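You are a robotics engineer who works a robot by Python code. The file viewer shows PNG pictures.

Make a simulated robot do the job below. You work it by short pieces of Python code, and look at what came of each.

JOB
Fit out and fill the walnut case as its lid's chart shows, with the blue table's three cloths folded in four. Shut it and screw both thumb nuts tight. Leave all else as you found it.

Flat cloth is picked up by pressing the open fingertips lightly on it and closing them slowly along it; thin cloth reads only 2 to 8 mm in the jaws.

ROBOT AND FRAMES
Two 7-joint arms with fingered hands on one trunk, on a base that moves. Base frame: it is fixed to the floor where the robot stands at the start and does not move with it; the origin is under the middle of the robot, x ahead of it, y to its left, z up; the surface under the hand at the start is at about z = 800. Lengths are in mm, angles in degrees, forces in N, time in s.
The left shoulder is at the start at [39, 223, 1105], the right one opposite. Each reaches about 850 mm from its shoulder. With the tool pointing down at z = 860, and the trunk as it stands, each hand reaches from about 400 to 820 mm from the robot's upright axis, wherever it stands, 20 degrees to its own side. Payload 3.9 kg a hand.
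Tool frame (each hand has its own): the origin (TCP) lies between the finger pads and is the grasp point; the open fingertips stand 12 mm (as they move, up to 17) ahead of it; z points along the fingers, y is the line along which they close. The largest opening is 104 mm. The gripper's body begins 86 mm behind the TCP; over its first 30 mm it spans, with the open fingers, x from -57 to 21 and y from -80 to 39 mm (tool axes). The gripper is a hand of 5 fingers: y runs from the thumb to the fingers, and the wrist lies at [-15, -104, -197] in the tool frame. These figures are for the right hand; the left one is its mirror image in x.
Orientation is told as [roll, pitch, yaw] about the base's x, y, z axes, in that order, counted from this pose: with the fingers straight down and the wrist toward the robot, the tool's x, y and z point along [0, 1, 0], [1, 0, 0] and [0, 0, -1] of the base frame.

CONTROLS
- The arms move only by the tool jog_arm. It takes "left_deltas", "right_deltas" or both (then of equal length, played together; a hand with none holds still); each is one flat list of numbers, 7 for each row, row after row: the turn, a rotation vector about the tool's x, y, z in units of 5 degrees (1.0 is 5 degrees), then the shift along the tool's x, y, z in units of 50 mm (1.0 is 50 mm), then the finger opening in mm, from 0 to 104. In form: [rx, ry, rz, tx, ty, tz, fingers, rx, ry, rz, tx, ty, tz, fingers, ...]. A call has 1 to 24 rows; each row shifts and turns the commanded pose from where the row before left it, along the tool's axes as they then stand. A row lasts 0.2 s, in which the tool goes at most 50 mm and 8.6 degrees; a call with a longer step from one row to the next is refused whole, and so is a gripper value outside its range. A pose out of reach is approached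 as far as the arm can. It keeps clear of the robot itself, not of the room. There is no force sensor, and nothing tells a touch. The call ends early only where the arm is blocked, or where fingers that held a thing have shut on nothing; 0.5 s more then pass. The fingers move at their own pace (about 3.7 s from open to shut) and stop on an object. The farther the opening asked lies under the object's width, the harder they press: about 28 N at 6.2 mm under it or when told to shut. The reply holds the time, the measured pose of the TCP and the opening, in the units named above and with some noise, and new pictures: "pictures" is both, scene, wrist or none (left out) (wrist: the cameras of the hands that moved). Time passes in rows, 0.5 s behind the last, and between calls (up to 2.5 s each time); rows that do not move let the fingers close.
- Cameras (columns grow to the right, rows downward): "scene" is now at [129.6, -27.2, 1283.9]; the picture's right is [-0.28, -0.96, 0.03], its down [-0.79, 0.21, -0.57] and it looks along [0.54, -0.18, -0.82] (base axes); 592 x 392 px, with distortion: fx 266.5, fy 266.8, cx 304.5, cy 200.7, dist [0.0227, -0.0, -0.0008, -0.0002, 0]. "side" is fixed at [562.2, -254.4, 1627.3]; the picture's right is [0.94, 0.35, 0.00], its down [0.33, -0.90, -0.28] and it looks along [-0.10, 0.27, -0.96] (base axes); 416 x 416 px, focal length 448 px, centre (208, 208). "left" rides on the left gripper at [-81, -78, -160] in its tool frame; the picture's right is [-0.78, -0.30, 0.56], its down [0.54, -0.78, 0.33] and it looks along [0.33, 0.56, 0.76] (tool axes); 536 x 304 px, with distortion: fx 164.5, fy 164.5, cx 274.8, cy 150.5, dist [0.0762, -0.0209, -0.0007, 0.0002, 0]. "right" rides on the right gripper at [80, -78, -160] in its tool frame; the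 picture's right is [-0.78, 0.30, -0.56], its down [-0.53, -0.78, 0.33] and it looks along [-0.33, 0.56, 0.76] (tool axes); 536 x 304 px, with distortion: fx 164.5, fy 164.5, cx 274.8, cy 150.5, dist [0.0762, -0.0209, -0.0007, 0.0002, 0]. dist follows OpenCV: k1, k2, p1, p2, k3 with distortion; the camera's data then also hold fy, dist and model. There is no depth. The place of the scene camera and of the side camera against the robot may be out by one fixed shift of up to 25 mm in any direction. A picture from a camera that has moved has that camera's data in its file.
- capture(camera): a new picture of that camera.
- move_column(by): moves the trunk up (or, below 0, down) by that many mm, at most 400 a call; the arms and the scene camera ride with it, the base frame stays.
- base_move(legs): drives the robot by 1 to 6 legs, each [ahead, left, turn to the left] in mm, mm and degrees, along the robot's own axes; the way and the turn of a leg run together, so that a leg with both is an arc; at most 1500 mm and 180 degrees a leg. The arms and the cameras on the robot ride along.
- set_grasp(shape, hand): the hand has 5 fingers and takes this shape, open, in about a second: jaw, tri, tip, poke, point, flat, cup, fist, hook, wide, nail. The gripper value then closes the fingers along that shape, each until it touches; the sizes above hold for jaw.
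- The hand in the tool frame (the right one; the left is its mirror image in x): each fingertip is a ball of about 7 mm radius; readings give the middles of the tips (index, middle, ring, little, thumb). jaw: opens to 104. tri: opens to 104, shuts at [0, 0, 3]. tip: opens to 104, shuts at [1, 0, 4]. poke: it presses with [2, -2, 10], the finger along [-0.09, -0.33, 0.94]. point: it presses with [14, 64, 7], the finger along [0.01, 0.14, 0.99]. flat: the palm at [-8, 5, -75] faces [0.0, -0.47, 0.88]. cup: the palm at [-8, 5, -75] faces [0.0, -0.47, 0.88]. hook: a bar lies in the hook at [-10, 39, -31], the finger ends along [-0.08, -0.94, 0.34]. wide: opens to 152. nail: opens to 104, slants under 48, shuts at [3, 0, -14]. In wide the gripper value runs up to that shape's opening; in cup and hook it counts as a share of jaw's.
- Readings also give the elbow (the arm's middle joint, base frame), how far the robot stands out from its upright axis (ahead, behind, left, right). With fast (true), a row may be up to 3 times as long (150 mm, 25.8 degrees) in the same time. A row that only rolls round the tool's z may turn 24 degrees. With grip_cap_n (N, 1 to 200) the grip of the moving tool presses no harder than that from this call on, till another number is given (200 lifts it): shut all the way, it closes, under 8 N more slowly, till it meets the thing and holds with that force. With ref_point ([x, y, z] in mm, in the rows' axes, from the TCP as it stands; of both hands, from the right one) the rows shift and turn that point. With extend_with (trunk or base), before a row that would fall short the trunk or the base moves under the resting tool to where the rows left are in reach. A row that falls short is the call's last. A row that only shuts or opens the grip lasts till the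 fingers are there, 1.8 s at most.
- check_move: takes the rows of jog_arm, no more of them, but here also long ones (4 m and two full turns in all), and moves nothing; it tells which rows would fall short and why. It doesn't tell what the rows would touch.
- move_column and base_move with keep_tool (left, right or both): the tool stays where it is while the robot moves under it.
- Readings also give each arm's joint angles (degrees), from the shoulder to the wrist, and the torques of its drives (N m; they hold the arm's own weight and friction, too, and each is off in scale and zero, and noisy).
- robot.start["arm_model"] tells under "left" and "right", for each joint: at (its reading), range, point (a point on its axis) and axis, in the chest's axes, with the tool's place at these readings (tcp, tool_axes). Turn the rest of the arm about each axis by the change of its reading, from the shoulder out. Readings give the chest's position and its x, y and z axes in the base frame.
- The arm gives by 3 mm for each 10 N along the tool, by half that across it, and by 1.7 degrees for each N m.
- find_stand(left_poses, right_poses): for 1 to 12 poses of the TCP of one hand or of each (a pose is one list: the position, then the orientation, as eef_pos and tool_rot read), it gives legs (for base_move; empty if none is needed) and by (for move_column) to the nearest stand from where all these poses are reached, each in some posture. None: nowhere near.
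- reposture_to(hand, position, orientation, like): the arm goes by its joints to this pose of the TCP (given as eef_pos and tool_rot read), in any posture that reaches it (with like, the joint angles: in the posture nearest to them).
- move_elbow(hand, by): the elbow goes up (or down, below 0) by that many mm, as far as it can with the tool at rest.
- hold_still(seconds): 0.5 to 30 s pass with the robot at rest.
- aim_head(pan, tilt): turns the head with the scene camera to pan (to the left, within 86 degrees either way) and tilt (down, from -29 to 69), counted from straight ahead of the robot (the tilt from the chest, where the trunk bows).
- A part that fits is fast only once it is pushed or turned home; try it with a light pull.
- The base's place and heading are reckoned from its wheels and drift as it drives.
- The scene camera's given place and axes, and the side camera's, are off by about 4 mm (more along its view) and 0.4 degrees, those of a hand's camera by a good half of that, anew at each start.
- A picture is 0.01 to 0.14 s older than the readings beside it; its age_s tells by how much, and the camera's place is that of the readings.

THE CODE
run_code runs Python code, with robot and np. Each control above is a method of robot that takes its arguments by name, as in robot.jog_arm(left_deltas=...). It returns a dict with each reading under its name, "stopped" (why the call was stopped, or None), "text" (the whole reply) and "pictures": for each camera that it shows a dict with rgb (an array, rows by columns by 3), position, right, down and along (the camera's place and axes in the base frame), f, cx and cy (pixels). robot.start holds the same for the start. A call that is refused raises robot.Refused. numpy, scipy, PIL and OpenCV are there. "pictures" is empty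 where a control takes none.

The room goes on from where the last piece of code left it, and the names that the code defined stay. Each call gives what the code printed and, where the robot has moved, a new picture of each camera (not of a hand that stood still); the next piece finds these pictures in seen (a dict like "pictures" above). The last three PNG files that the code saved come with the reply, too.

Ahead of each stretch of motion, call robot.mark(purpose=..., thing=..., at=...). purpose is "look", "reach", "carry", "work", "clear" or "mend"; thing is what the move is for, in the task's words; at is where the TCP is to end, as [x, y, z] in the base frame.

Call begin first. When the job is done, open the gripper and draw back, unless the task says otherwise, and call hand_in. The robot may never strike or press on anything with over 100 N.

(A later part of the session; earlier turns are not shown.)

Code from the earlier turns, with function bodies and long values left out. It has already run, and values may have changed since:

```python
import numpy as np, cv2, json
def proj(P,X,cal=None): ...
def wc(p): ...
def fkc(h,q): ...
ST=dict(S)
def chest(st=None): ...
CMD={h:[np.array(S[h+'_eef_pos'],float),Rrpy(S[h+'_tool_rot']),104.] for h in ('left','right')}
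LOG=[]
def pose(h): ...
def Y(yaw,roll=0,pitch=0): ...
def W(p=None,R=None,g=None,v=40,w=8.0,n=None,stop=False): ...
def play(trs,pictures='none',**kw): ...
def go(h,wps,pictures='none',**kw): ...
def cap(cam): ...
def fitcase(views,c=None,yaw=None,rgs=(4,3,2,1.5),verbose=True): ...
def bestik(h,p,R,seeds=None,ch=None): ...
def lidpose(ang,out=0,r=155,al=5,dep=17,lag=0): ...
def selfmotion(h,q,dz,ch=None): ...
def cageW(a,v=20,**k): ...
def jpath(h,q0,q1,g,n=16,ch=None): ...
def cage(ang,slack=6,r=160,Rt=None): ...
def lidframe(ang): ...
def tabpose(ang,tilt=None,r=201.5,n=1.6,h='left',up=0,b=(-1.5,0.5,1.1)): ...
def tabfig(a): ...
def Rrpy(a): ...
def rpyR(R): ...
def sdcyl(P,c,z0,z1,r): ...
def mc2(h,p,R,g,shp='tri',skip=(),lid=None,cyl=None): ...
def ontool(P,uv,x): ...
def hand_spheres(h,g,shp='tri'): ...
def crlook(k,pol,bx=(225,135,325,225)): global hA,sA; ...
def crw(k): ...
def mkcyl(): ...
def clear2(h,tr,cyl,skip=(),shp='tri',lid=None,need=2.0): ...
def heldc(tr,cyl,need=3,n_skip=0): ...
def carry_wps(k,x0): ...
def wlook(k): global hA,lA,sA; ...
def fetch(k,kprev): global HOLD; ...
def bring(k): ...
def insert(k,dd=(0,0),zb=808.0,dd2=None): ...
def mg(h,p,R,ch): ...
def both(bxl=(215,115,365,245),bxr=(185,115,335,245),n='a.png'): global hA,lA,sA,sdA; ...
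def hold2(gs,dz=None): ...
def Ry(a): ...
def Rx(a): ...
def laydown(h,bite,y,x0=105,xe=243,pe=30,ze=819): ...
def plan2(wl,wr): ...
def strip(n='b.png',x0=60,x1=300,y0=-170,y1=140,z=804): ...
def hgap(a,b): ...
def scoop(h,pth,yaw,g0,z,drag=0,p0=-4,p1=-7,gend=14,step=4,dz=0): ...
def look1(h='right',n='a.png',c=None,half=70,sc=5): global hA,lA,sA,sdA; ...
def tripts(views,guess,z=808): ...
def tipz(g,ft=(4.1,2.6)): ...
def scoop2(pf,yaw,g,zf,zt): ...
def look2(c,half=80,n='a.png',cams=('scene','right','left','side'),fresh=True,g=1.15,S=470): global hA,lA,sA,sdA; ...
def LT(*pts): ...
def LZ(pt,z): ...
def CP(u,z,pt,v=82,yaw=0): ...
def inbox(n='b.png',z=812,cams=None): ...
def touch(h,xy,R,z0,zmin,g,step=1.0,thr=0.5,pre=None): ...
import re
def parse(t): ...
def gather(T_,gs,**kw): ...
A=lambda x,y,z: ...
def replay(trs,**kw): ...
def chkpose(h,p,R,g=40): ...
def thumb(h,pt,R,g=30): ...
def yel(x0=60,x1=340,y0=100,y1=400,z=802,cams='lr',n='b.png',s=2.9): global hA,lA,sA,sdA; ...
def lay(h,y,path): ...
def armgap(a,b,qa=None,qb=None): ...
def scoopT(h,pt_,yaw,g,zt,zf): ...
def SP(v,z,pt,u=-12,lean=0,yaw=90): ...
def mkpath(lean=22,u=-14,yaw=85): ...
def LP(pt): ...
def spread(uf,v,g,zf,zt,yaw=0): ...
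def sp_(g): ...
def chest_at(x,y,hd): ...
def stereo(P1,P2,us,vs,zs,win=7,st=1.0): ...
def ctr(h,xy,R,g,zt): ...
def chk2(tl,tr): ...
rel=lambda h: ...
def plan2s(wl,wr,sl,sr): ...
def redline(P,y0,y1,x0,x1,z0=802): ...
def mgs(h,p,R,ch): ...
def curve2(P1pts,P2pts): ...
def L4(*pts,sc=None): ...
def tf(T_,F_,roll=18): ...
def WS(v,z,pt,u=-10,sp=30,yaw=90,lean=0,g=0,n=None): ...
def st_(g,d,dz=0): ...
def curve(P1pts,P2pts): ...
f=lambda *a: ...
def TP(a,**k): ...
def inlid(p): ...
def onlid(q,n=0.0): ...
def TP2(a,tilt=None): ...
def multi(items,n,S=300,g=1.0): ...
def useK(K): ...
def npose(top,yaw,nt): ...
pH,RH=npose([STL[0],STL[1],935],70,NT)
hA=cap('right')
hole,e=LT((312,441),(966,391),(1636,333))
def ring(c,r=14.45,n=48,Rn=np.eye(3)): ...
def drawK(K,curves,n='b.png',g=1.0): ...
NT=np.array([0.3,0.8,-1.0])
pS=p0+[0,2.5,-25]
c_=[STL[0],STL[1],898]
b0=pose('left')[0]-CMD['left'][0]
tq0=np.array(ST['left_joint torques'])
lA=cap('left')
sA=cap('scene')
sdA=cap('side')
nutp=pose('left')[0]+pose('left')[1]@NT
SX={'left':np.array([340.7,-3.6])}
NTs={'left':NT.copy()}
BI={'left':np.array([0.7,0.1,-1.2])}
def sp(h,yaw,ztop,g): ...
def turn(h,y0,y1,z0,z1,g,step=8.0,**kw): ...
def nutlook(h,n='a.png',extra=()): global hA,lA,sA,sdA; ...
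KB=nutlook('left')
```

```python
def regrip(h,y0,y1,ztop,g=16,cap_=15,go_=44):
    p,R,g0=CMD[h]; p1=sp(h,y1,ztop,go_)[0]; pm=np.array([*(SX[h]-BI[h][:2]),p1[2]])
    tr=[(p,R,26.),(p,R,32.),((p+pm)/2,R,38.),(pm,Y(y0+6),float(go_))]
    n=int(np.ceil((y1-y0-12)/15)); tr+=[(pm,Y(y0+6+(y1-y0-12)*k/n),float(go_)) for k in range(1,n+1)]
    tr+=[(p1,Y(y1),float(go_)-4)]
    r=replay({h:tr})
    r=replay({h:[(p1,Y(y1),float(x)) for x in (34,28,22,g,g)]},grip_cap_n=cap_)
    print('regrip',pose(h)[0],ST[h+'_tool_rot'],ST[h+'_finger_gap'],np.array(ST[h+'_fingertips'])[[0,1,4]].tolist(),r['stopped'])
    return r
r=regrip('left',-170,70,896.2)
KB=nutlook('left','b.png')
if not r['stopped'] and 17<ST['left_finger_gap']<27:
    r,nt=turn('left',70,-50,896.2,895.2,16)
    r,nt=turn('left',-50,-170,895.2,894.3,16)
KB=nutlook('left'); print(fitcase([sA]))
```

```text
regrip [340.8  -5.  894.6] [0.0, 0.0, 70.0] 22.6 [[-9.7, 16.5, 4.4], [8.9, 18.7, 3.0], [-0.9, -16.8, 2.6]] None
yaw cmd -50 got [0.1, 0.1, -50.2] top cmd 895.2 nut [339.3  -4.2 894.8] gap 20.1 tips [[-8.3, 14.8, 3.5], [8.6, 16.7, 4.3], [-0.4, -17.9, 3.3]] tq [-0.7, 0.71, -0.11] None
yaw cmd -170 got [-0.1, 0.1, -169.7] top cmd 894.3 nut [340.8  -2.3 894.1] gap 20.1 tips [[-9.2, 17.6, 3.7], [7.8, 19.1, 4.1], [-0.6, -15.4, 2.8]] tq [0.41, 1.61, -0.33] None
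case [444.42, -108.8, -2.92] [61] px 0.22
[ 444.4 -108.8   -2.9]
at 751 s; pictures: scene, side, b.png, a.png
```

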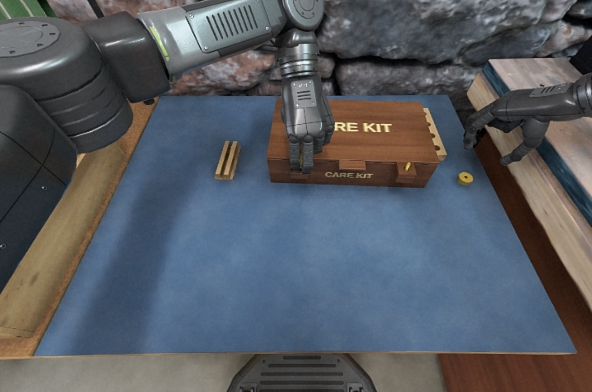

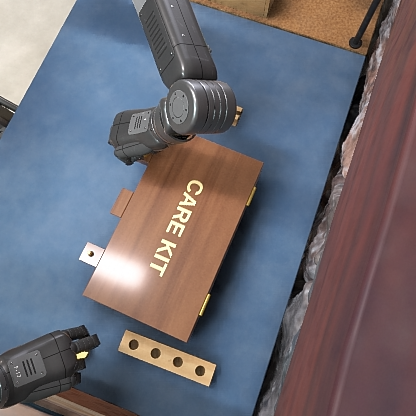

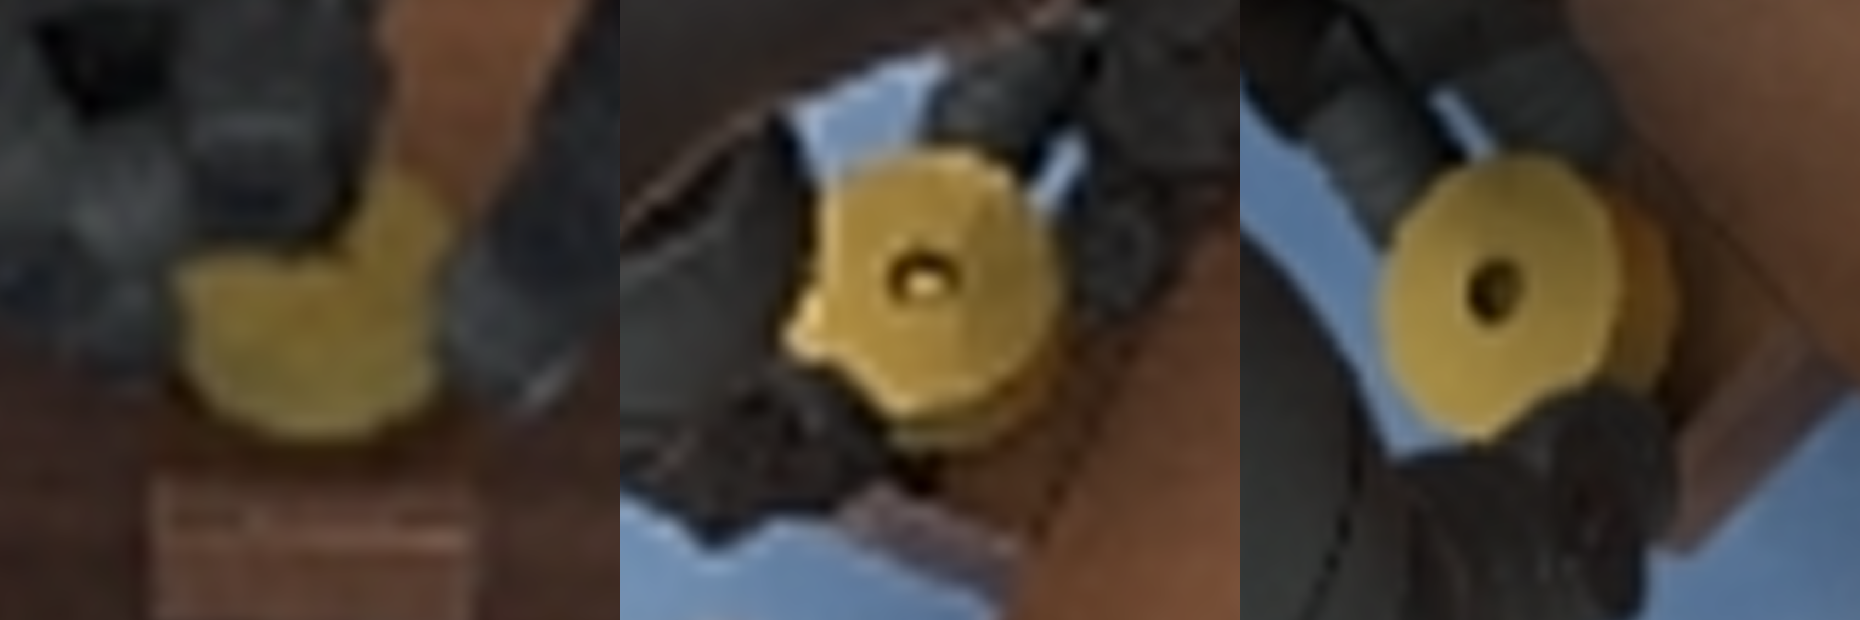

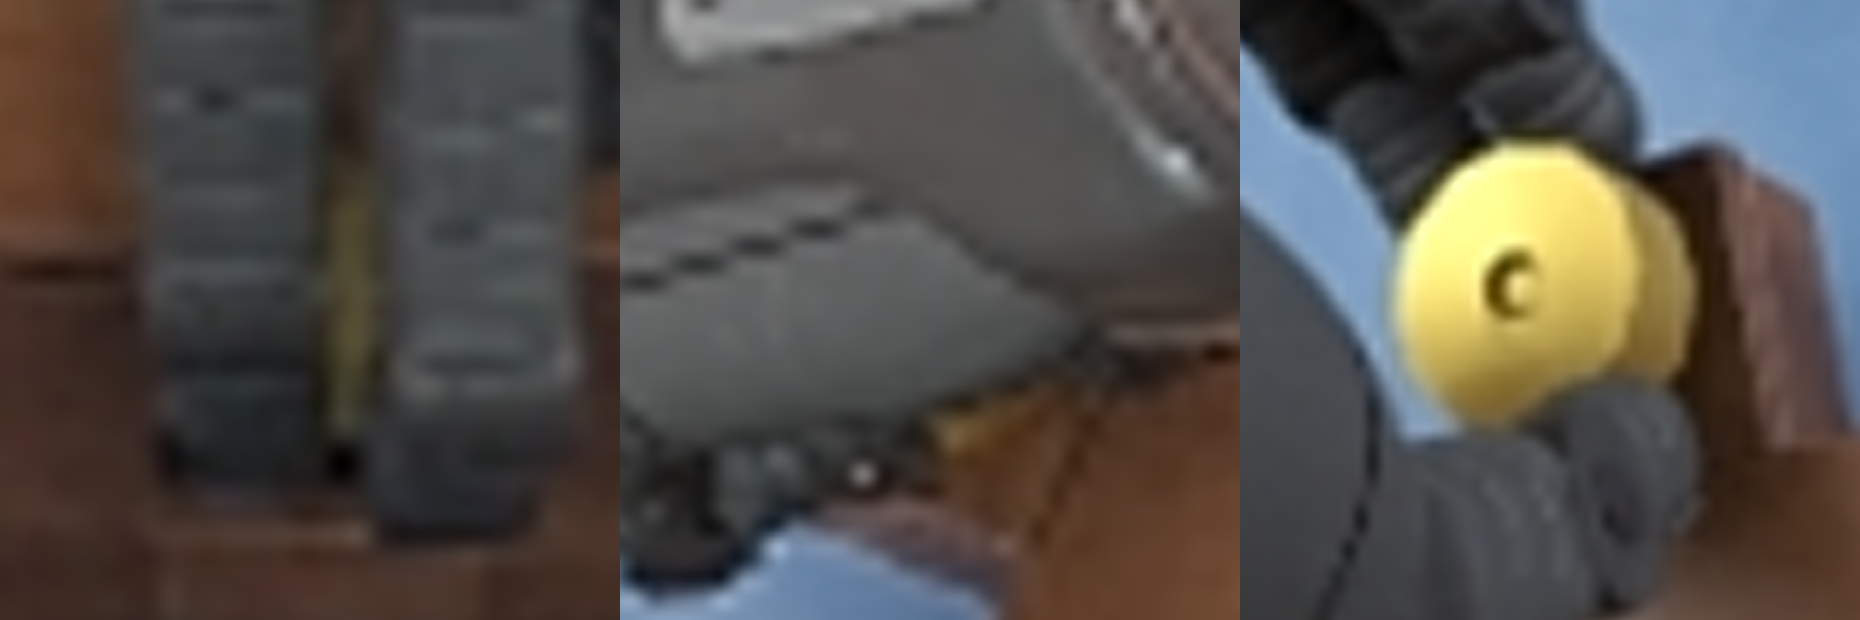

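```python
def getv(t,k):
    m=re.search(re.escape(k)+r'[^\[]*(\[[^\n]*?\])(?!\s*[,\]]\s*\[)',t); return np.array(eval(m.group(1)))
for t in LOG[-8:]:
    print(getv(t,'left_tool_rot'),getv(t,'left_joint torques'),getv(t,'left_joint angles'))
def jac(h,q):
    pp,RR,P,Wv=fkc(h,np.array(q,float)); c,Rc=chest(); return np.vstack([(np.cross(Wv,pp-P)/1000@Rc.T).T,(Wv@Rc.T).T])
J=jac('left',ST['left_joint angles']); print(J.round(2))
rr=robot.capture(camera='left'); print([k for k in rr.keys()][:12])
T_=[]
for i in range(6):
    rr=robot.capture(camera='left'); T_.append(rr.get('left_joint torques'))
print(T_, rr.get('t'))
```

```text
[ 0.1  0.2 69.9] [16.4  1.7  4.8 -1.6 -0.4 -0.7  0.1] [ 108.8   -1.3 -107.    84.5   88.  -107.2  151.7]
[ 0.   0.2 69.9] [14.2  2.3  4.4 -1.  -0.  -0.3 -0.1] [ 108.7   -1.3 -107.    84.5   87.8 -107.   151.8]
[  0.    0.1 -10. ] [13.3  1.9  5.1 -1.8 -0.8 -0.2 -0.1] [ 113.2   20.5 -110.7  113.5   60.2  -67.9   93.3]
[  -0.3   -0.4 -169.5] [16.3 -1.8  5.   0.2  0.6  1.  -0.2] [  95.6    4.1  -92.2   54.2  124.4 -105.7 -115. ]
[ 0.   0.  70.2] [15.5  1.5  5.5 -1.6 -0.2 -0.8 -0. ] [ 109.2   -1.8 -108.    84.2   88.6 -106.4  152.1]
[ 0.  0. 70.] [15.6  1.9  5.3 -1.5 -0.3 -0.5  0. ] [ 109.3   -1.8 -108.    84.3   88.6 -106.4  152. ]
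[  0.1   0.1 -50.2] [13.9  0.9  6.1 -2.6 -0.7  0.7 -0.1] [ 114.2   28.7 -114.1  109.7   76.   -39.4   40.7]
[  -0.1    0.1 -169.7] [16.5 -1.7  4.7  0.3  0.4  1.6 -0.3] [  95.7    4.2  -92.6   54.5  124.3 -105.2 -115.3]
[[ 0.2  0.2  0.  -0.2 -0.1  0.1 -0. ]
 [-0.   0.4 -0.2 -0.1 -0.1 -0.2  0. ]
 [ 0.4 -0.   0.2 -0.   0.1 -0.1  0. ]
 [-0.   0.  -1.  -0.  -0.6 -0.6  0.6]
 [-1.  -0.  -0.1  0.1  0.8 -0.6  0.1]
 [-0.   1.   0.  -1.   0.   0.5  0.8]]
['stopped', 'text', 'taken', 'pictures']
[None, None, None, None, None, None] None
at 751 s; pictures: none, as the robot has not moved
```

```python
PICS={'l2':lA}
r=regrip('left',-170,-20,895.6,g=0,cap_=200)
print(getv(LOG[-2],'left_joint torques'),getv(LOG[-1],'left_joint torques'))
KB=nutlook('left','b.png'); PICS['l3_0']=lA; PICS['s3_0']=sA
y=-20
for k in range(2):
    r,nt=turn('left',y,y-22,895.6-0.1*k,895.5-0.1*k,0,step=5.5); y-=22
    PICS['l3_%d'%(k+1)]=cap('left'); print(ST['left_joint torques'])
KB=nutlook('left'); print(fitcase([sA]))
c=[*SX['left'],890]
KC=multi([(PICS['l3_%d'%k],c,22) for k in range(3)],'c.png',S=620)
```

```text
regrip [338.9  -4.  892.5] [0.1, 0.0, -20.1] 22.0 [[-7.4, 16.7, 3.4], [10.3, 16.1, 1.5], [0.0, -18.2, 1.8]] None
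[14.7  0.4  6.1 -1.1 -0.5  0.2 -0. ] [15.   0.8  6.2 -2.4 -1.2  0.3  0.1]
yaw cmd -42 got [0.1, 0.2, -42.0] top cmd 895.5 nut [340.   -3.4 893.4] gap 21.4 tips [[-8.0, 17.5, 2.5], [9.9, 14.2, 2.5], [-1.5, -16.4, 1.6]] tq [-0.8, 1.04, 0.03] None
[15.96, -0.23, 7.19, -2.59, -0.8, 1.04, 0.03]
yaw cmd -64 got [-0.1, 0.1, -64.1] top cmd 895.4 nut [339.8  -3.2 893.2] gap 20.8 tips [[-7.5, 15.7, 3.5], [8.4, 16.0, 3.0], [0.4, -16.9, 1.7]] tq [-0.29, 1.41, 0.0] None
[16.45, -0.68, 8.01, -2.1, -0.29, 1.41, 0.0]
case [444.41, -108.81, -2.9] [42] px 0.22
[ 444.4 -108.8   -2.9]
at 760 s; pictures: scene, left, side, b.png, a.png, c.png
```

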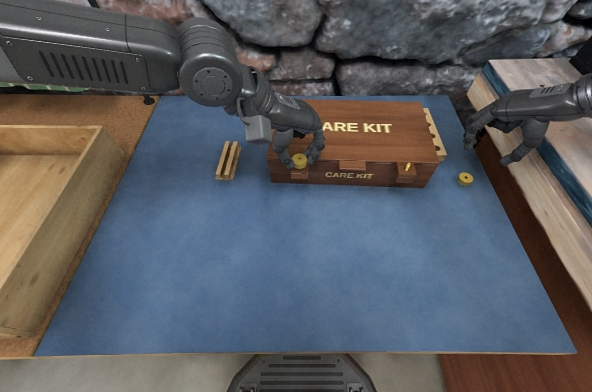

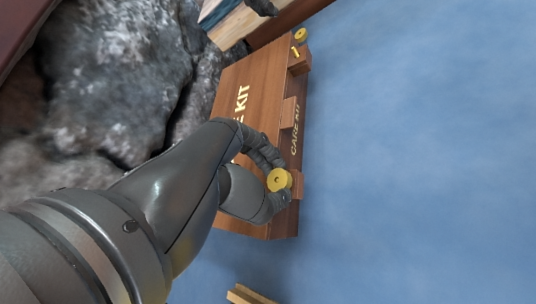

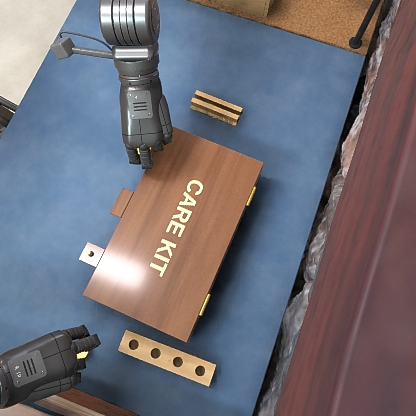

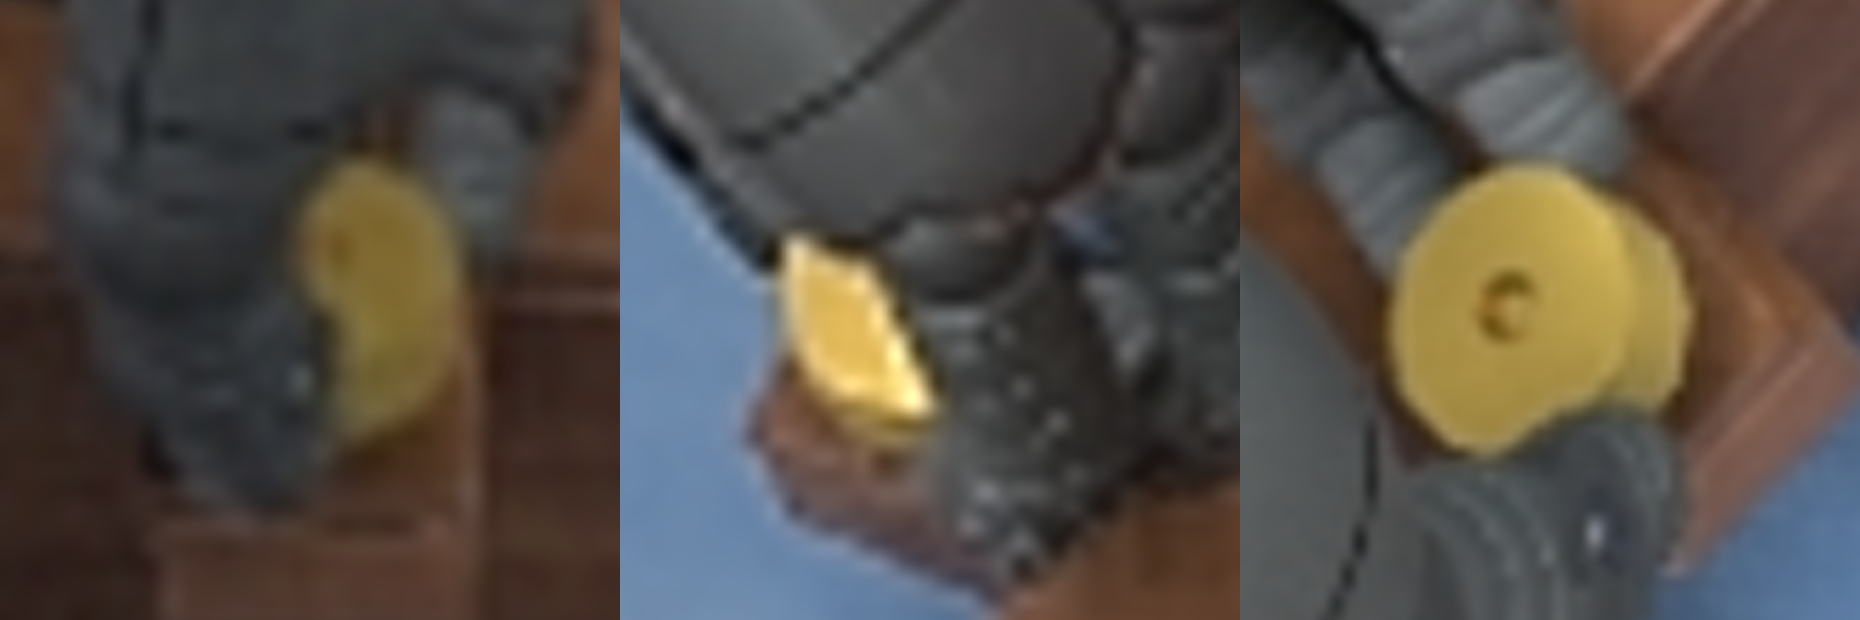

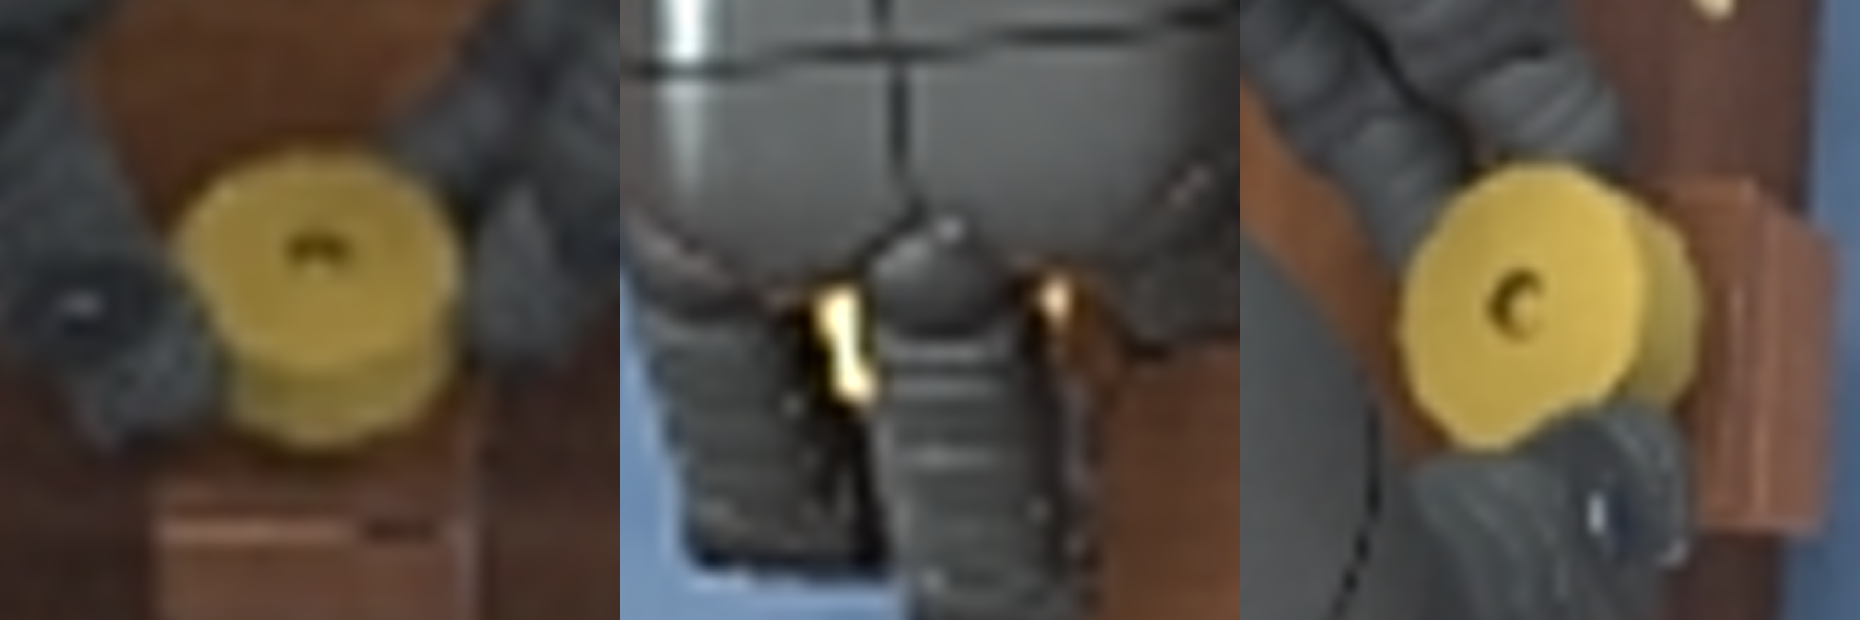

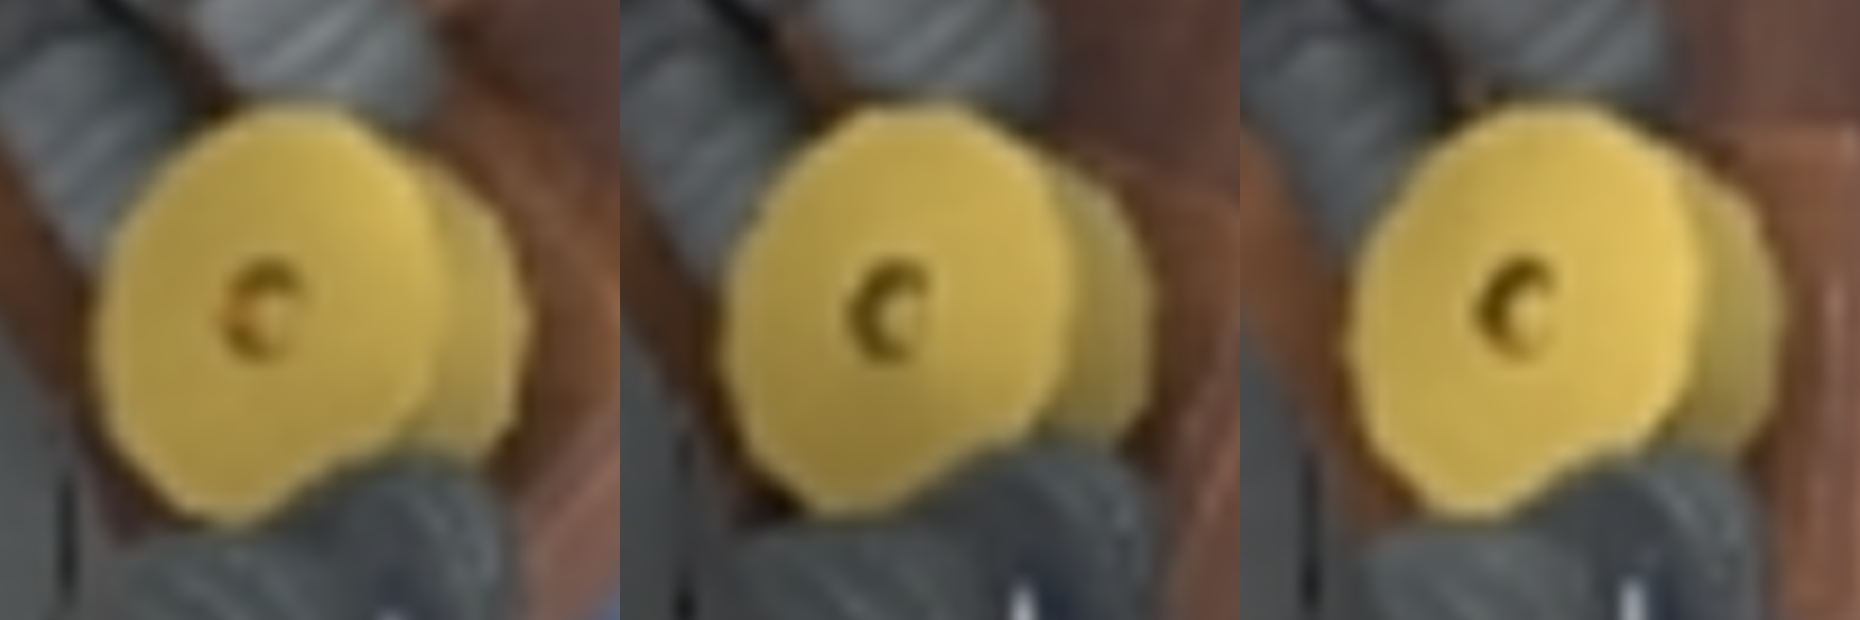

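```python
from scipy.ndimage import map_coordinates as mcd
def rim(P,c,r0=14.0):
    """radius of the yellow outline against angle, on the plane of the nut's top"""
    lab=cv2.cvtColor(P['rgb'],cv2.COLOR_RGB2LAB).astype(np.float32); ch=lab[...,2]+0.5*lab[...,0]
    a=np.radians(np.arange(0,360,2.0)); rs=np.arange(r0-3.5,r0+3.5,0.1)
    X=np.array(c)[None,None]+np.stack([rs[None]*np.cos(a)[:,None],rs[None]*np.sin(a)[:,None],np.zeros((len(a),len(rs)))],-1)
    uv=proj(P,X.reshape(-1,3)).reshape(len(a),len(rs),2)-0.5; v=mcd(ch,[uv[...,1],uv[...,0]],order=3)
    hi=v[:,:12].mean(1); lo=v[:,-8:].mean(1); out=np.full(len(a),np.nan)
    for i in range(len(a)):
        if hi[i]-lo[i]>45:
            m=(hi[i]+lo[i])/2; j=np.argmax(v[i]<m); out[i]=rs[j-1]+0.1*(v[i,j-1]-m)/(v[i,j-1]-v[i,j]+1e-9)
    return a,out
def phase(P,c,Ns=(8,10,12,14,16,18,20,24),r0=14.0):
    a,r=rim(P,c,r0); ok=~np.isnan(r); B=lambda a:np.stack([np.ones_like(a),np.cos(a),np.sin(a),np.cos(2*a),np.sin(2*a)],1)
    for _ in range(3):
        co=np.linalg.lstsq(B(a[ok]),r[ok],rcond=None)[0]; res=r-B(a)@co; ok=ok&(np.abs(np.nan_to_num(res,nan=9))<0.7)
    out={}
    for N in Ns:
        z=2*np.mean(res[ok]*np.exp(1j*N*a[ok])); out[N]=(round(abs(z),3),round(np.degrees(np.angle(z))/N%(360/N),1))
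    return int(ok.sum()),round(float(np.std(res[ok])),2),out
def holec(P,c):
    """centre of the nut's top from the dark bore, on height c[2]"""
    return c
for k in ('l2','l3_0','l3_1','l3_2'):
    print(k,phase(PICS[k],[340.3,-3.3,894.2]))
hA=cap('right'); print('right nut',phase(hA,[361.8,-358.7,813.0]))
```

```text
l2 (132, 0.21, {8: (np.float64(0.054), np.float64(5.6)), 10: (np.float64(0.123), np.float64(6.3)), 12: (np.float64(0.104), np.float64(17.4)), 14: (np.float64(0.071), np.float64(19.6)), 16: (np.float64(0.061), np.float64(16.4)), 18: (np.float64(0.053), np.float64(3.1)), 20: (np.float64(0.016), np.float64(14.3)), 24: (np.float64(0.01), np.float64(9.5))})
l3_0 (125, 0.22, {8: (np.float64(0.07), np.float64(30.0)), 10: (np.float64(0.104), np.float64(9.6)), 12: (np.float64(0.028), np.float64(29.2)), 14: (np.float64(0.092), np.float64(0.0)), 16: (np.float64(0.016), np.float64(14.9)), 18: (np.float64(0.072), np.float64(1.4)), 20: (np.float64(0.038), np.float64(1.3)), 24: (np.float64(0.024), np.float64(10.0))})
l3_1 (151, 0.35, {8: (np.float64(0.108), np.float64(13.8)), 10: (np.float64(0.081), np.float64(21.1)), 12: (np.float64(0.087), np.float64(6.9)), 14: (np.float64(0.052), np.float64(5.2)), 16: (np.float64(0.018), np.float64(17.2)), 18: (np.float64(0.048), np.float64(13.3)), 20: (np.float64(0.016), np.float64(13.7)), 24: (np.float64(0.026), np.float64(5.8))})
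l3_2 (135, 0.25, {8: (np.float64(0.089), np.float64(31.8)), 10: (np.float64(0.07), np.float64(4.9)), 12: (np.float64(0.087), np.float64(11.5)), 14: (np.float64(0.06), np.float64(7.7)), 16: (np.float64(0.068), np.float64(14.7)), 18: (np.float64(0.067), np.float64(20.0)), 20: (np.float64(0.053), np.float64(9.5)), 24: (np.float64(0.013), np.float64(10.3))})
right nut (180, 0.09, {8: (np.float64(0.024), np.float64(5.7)), 10: (np.float64(0.011), np.float64(1.6)), 12: (np.float64(0.07), np.float64(10.6)), 14: (np.float64(0.008), np.float64(18.1)), 16: (np.float64(0.026), np.float64(0.0)), 18: (np.float64(0.01), np.float64(17.8)), 20: (np.float64(0.022), np.float64(1.2)), 24: (np.float64(0.01), np.float64(10.4))})
at 760 s; pictures: none, as the robot has not moved
```

```python
lA=cap('left'); sA=cap('scene'); hA=cap('right'); c=[337,-3.6,884]
KB=multi([(sA,c,28),(lA,c,28)],'a.png',S=900,g=0.75)
KC=multi([(sA,[361.5,-358.7,807],22),(hA,[361.5,-358.7,807],22)],'b.png',S=800,g=0.9)
```

```text
at 760 s; pictures: a.png, b.png
```

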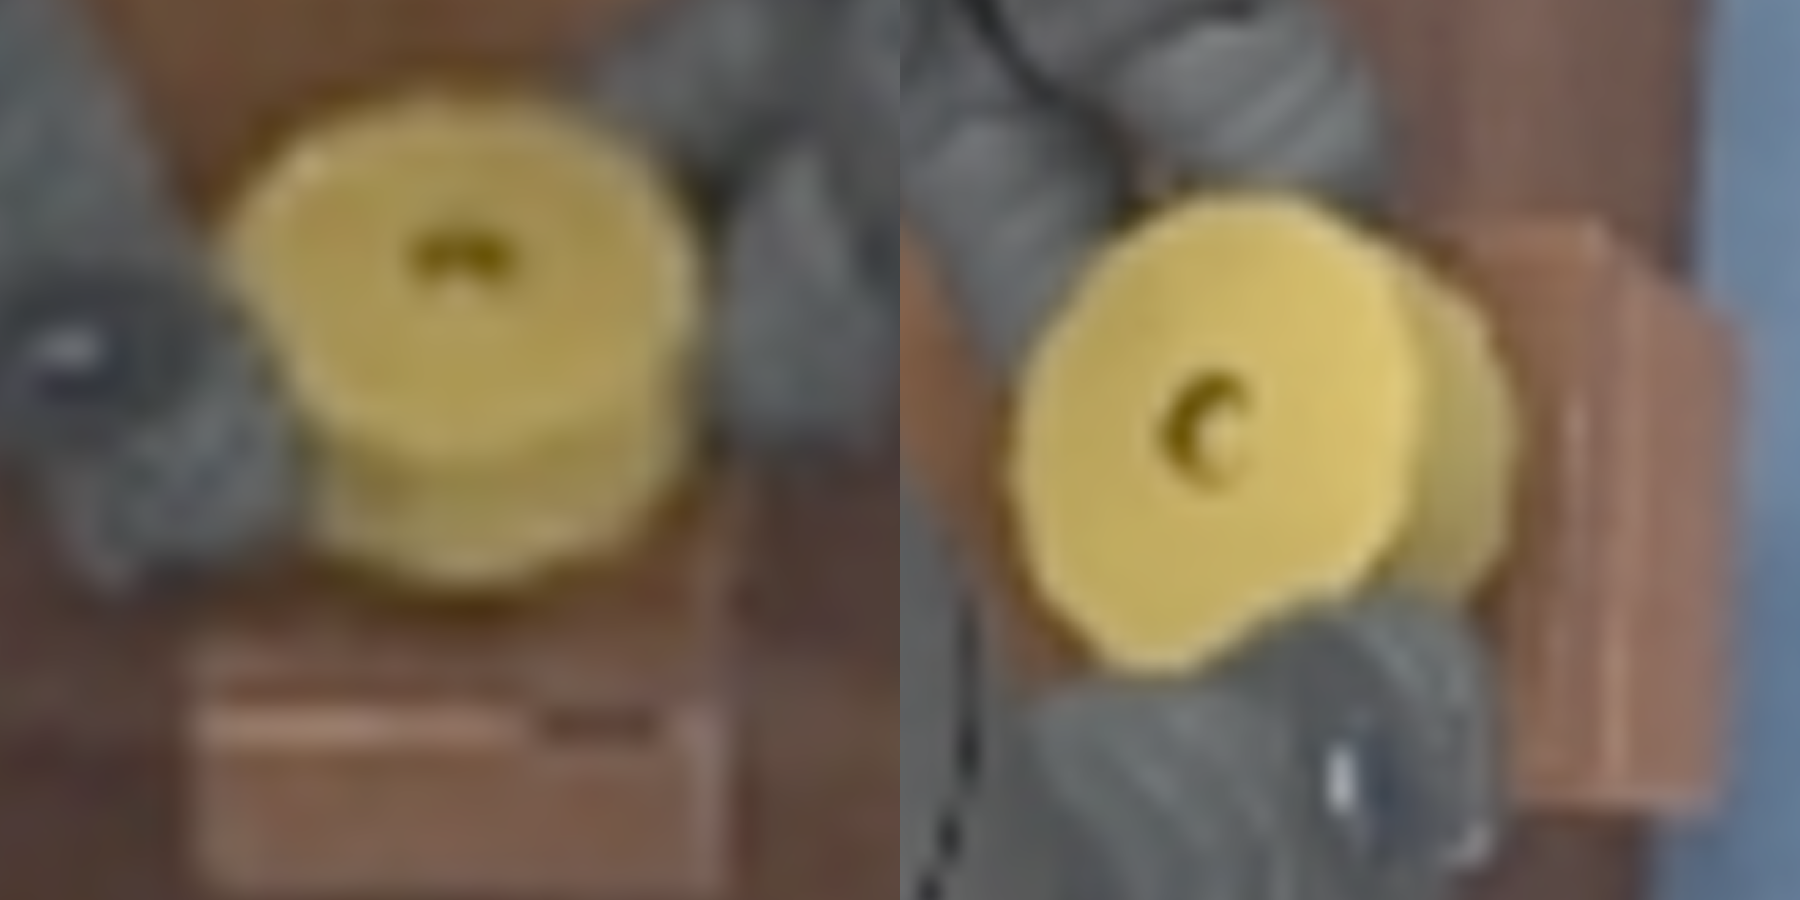

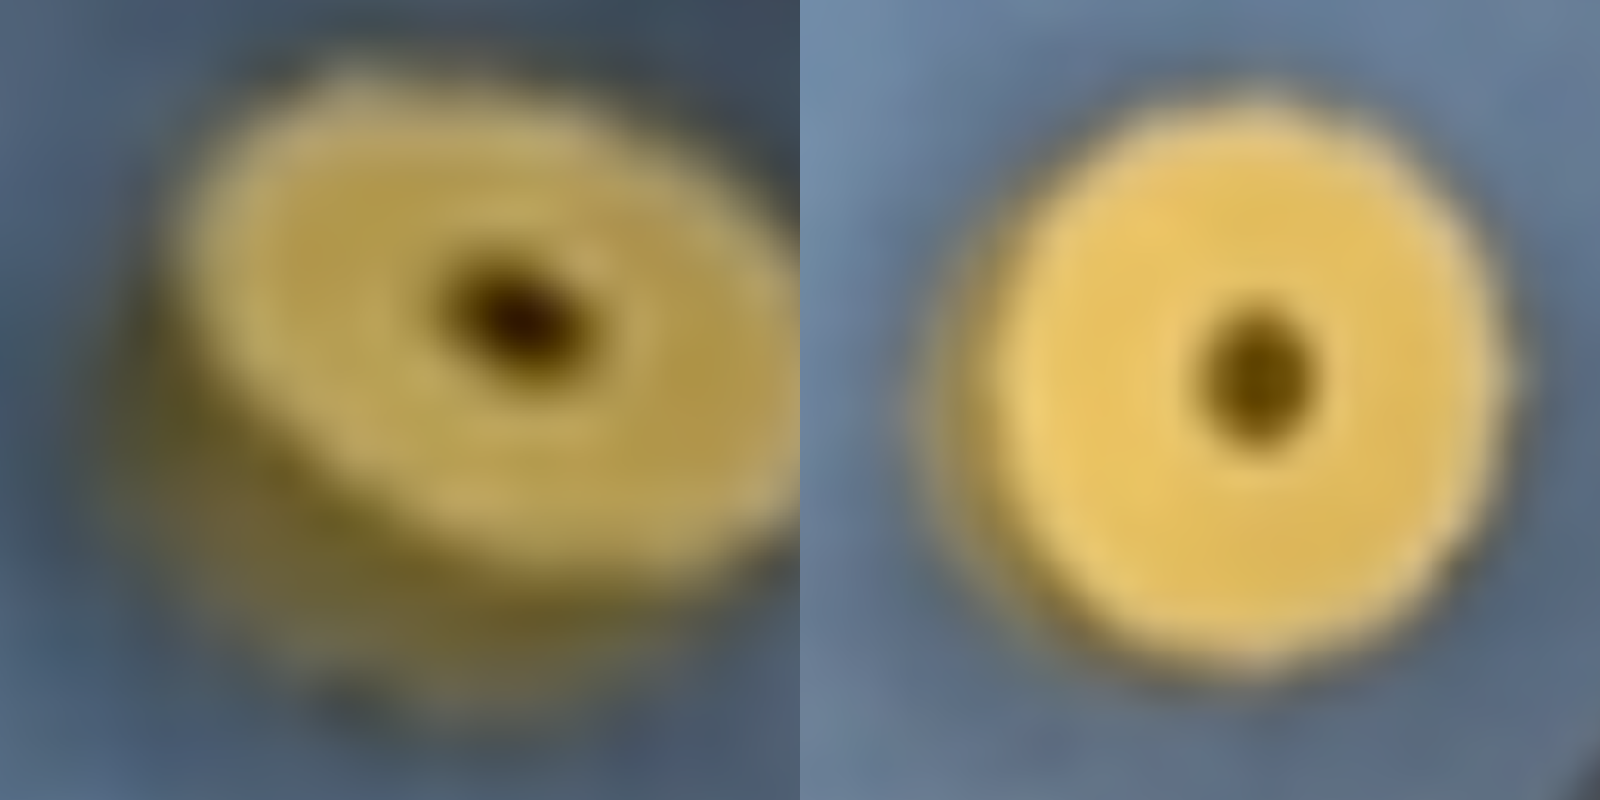

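```python
r,nt=turn('left',-64,-170,895.0,894.4,0)
PICS['l3_e']=cap('left'); print(ST['left_joint torques'])
c=[*SX['left'],888]
KC=multi([(PICS['l2'],c,28),(PICS['l3_e'],c,28)],'c.png',S=800,g=1.0)
```

```text
yaw cmd -170 got [-0.3, -0.2, -169.6] top cmd 894.4 nut [340.7  -3.5 893.1] gap 20.4 tips [[-8.4, 16.9, 2.1], [7.5, 15.7, 2.9], [-0.6, -15.7, 1.7]] tq [0.78, 0.55, -0.19] None
[18.55, -1.1, 5.71, -0.05, 0.78, 0.55, -0.19]
at 763 s; pictures: scene, left, side, c.png
```

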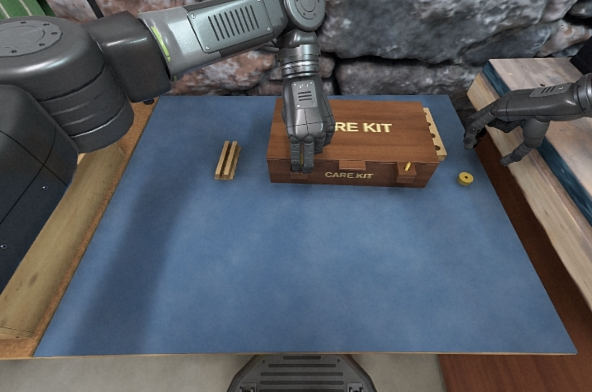

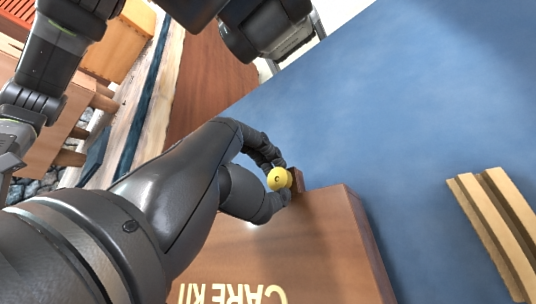

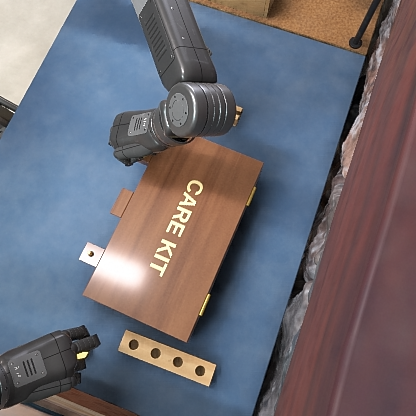

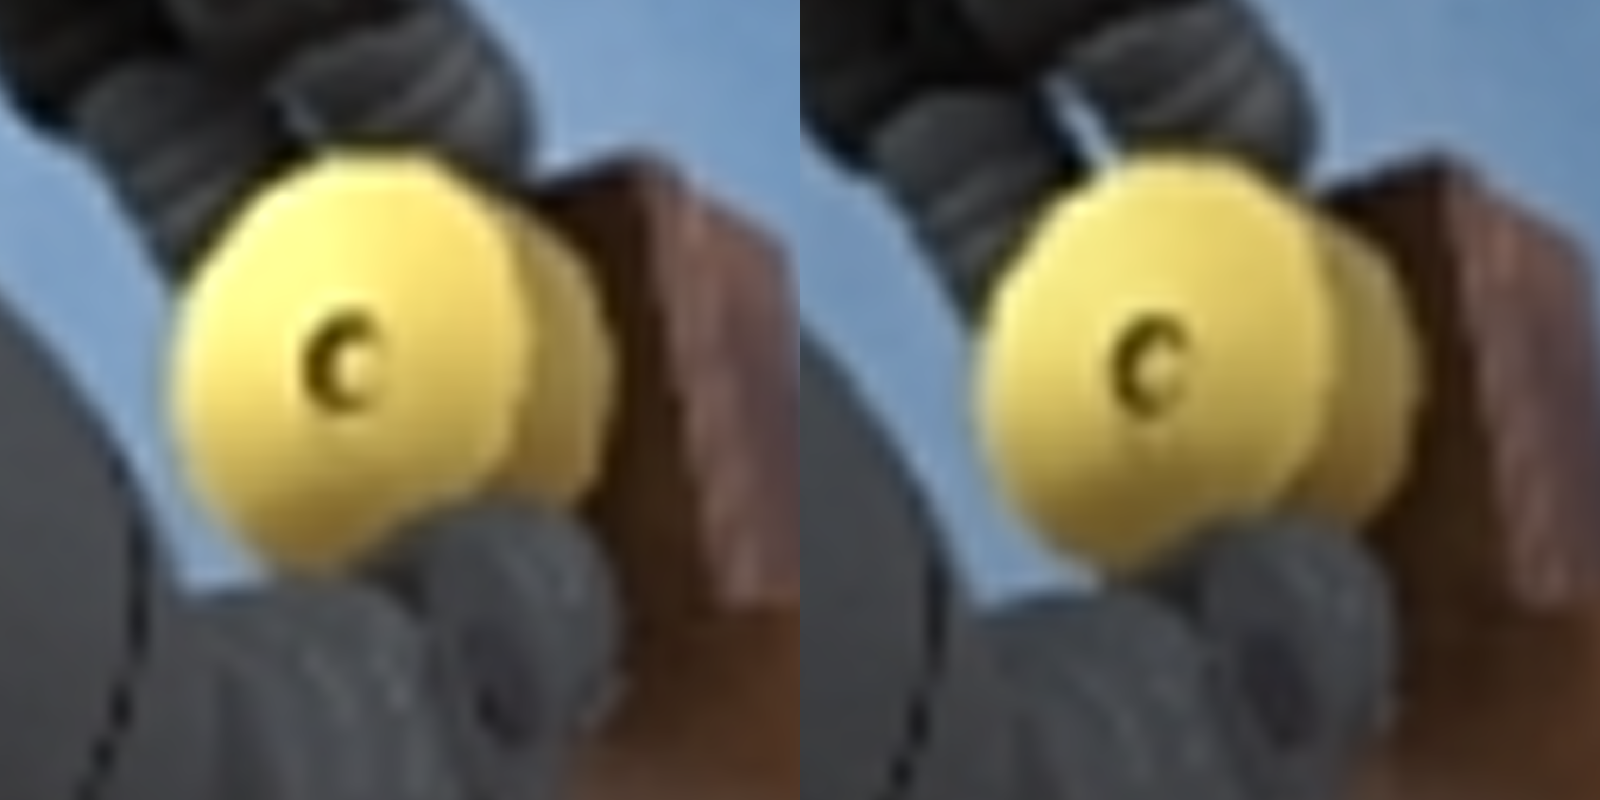

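```python
def stroke(h,ys,z0,dz,lim=-0.42):
    for i,(a,b) in enumerate(zip(ys[:-1],ys[1:])):
        za=z0-dz*(ys[0]-a)/240; zb=z0-dz*(ys[0]-b)/240
        r,nt=turn(h,a,b,za,zb,0); PICS['%s_%d_%d'%(h,NS[h],b)]=cap(h)
        if r['stopped'] or ST[h+'_joint torques'][6]<lim: return b
    return b
NS={'left':4}
r=regrip('left',-170,70,895.4,g=0,cap_=200); print(ST['left_joint torques']); PICS['left_4_70']=cap('left'); PICS['s4']=cap('scene')
if not r['stopped'] and 17<ST['left_finger_gap']<27: ye=stroke('left',(70,-10,-90,-170),895.2,1.0)
print(ye); KB=nutlook('left'); print(fitcase([sA]))
KC=multi([(PICS['l2'],c,28),(PICS['l3_e'],c,28),(lA,c,28)],'c.png',S=640,g=1.0)
```

```text
regrip [340.5  -6.1 893. ] [0.0, -0.1, 70.1] 21.2 [[-9.0, 16.4, 3.6], [9.6, 17.8, 3.7], [-1.0, -15.7, 1.9]] None
[15.66, 2.6, 4.62, -1.52, -0.45, -1.12, -0.02]
yaw cmd -10 got [0.5, 0.4, -10.1] top cmd 894.9 nut [338.7  -4.4 893.7] gap 19.0 tips [[-8.6, 15.5, 3.1], [9.6, 17.8, 3.7], [-1.1, -15.9, 2.6]] tq [-1.79, -0.13, 0.04] None
yaw cmd -90 got [-0.3, 0.5, -90.1] top cmd 894.5 nut [339.4  -1.9 892.8] gap 19.0 tips [[-8.6, 15.5, 3.1], [9.2, 16.8, 3.1], [-1.8, -16.3, 2.1]] tq [0.1, 2.52, -0.14] None
yaw cmd -170 got [-0.1, -0.1, -169.8] top cmd 894.2 nut [341.9  -1.9 892.9] gap 19.2 tips [[-9.8, 17.0, 3.3], [8.8, 18.4, 3.2], [-1.1, -15.1, 2.4]] tq [1.46, 0.97, -0.27] None
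-170
case [444.97, -109.01, -3.01] [62] px 0.24
[ 445. -109.   -3.]
at 778 s; pictures: scene, side, a.png, c.png
```

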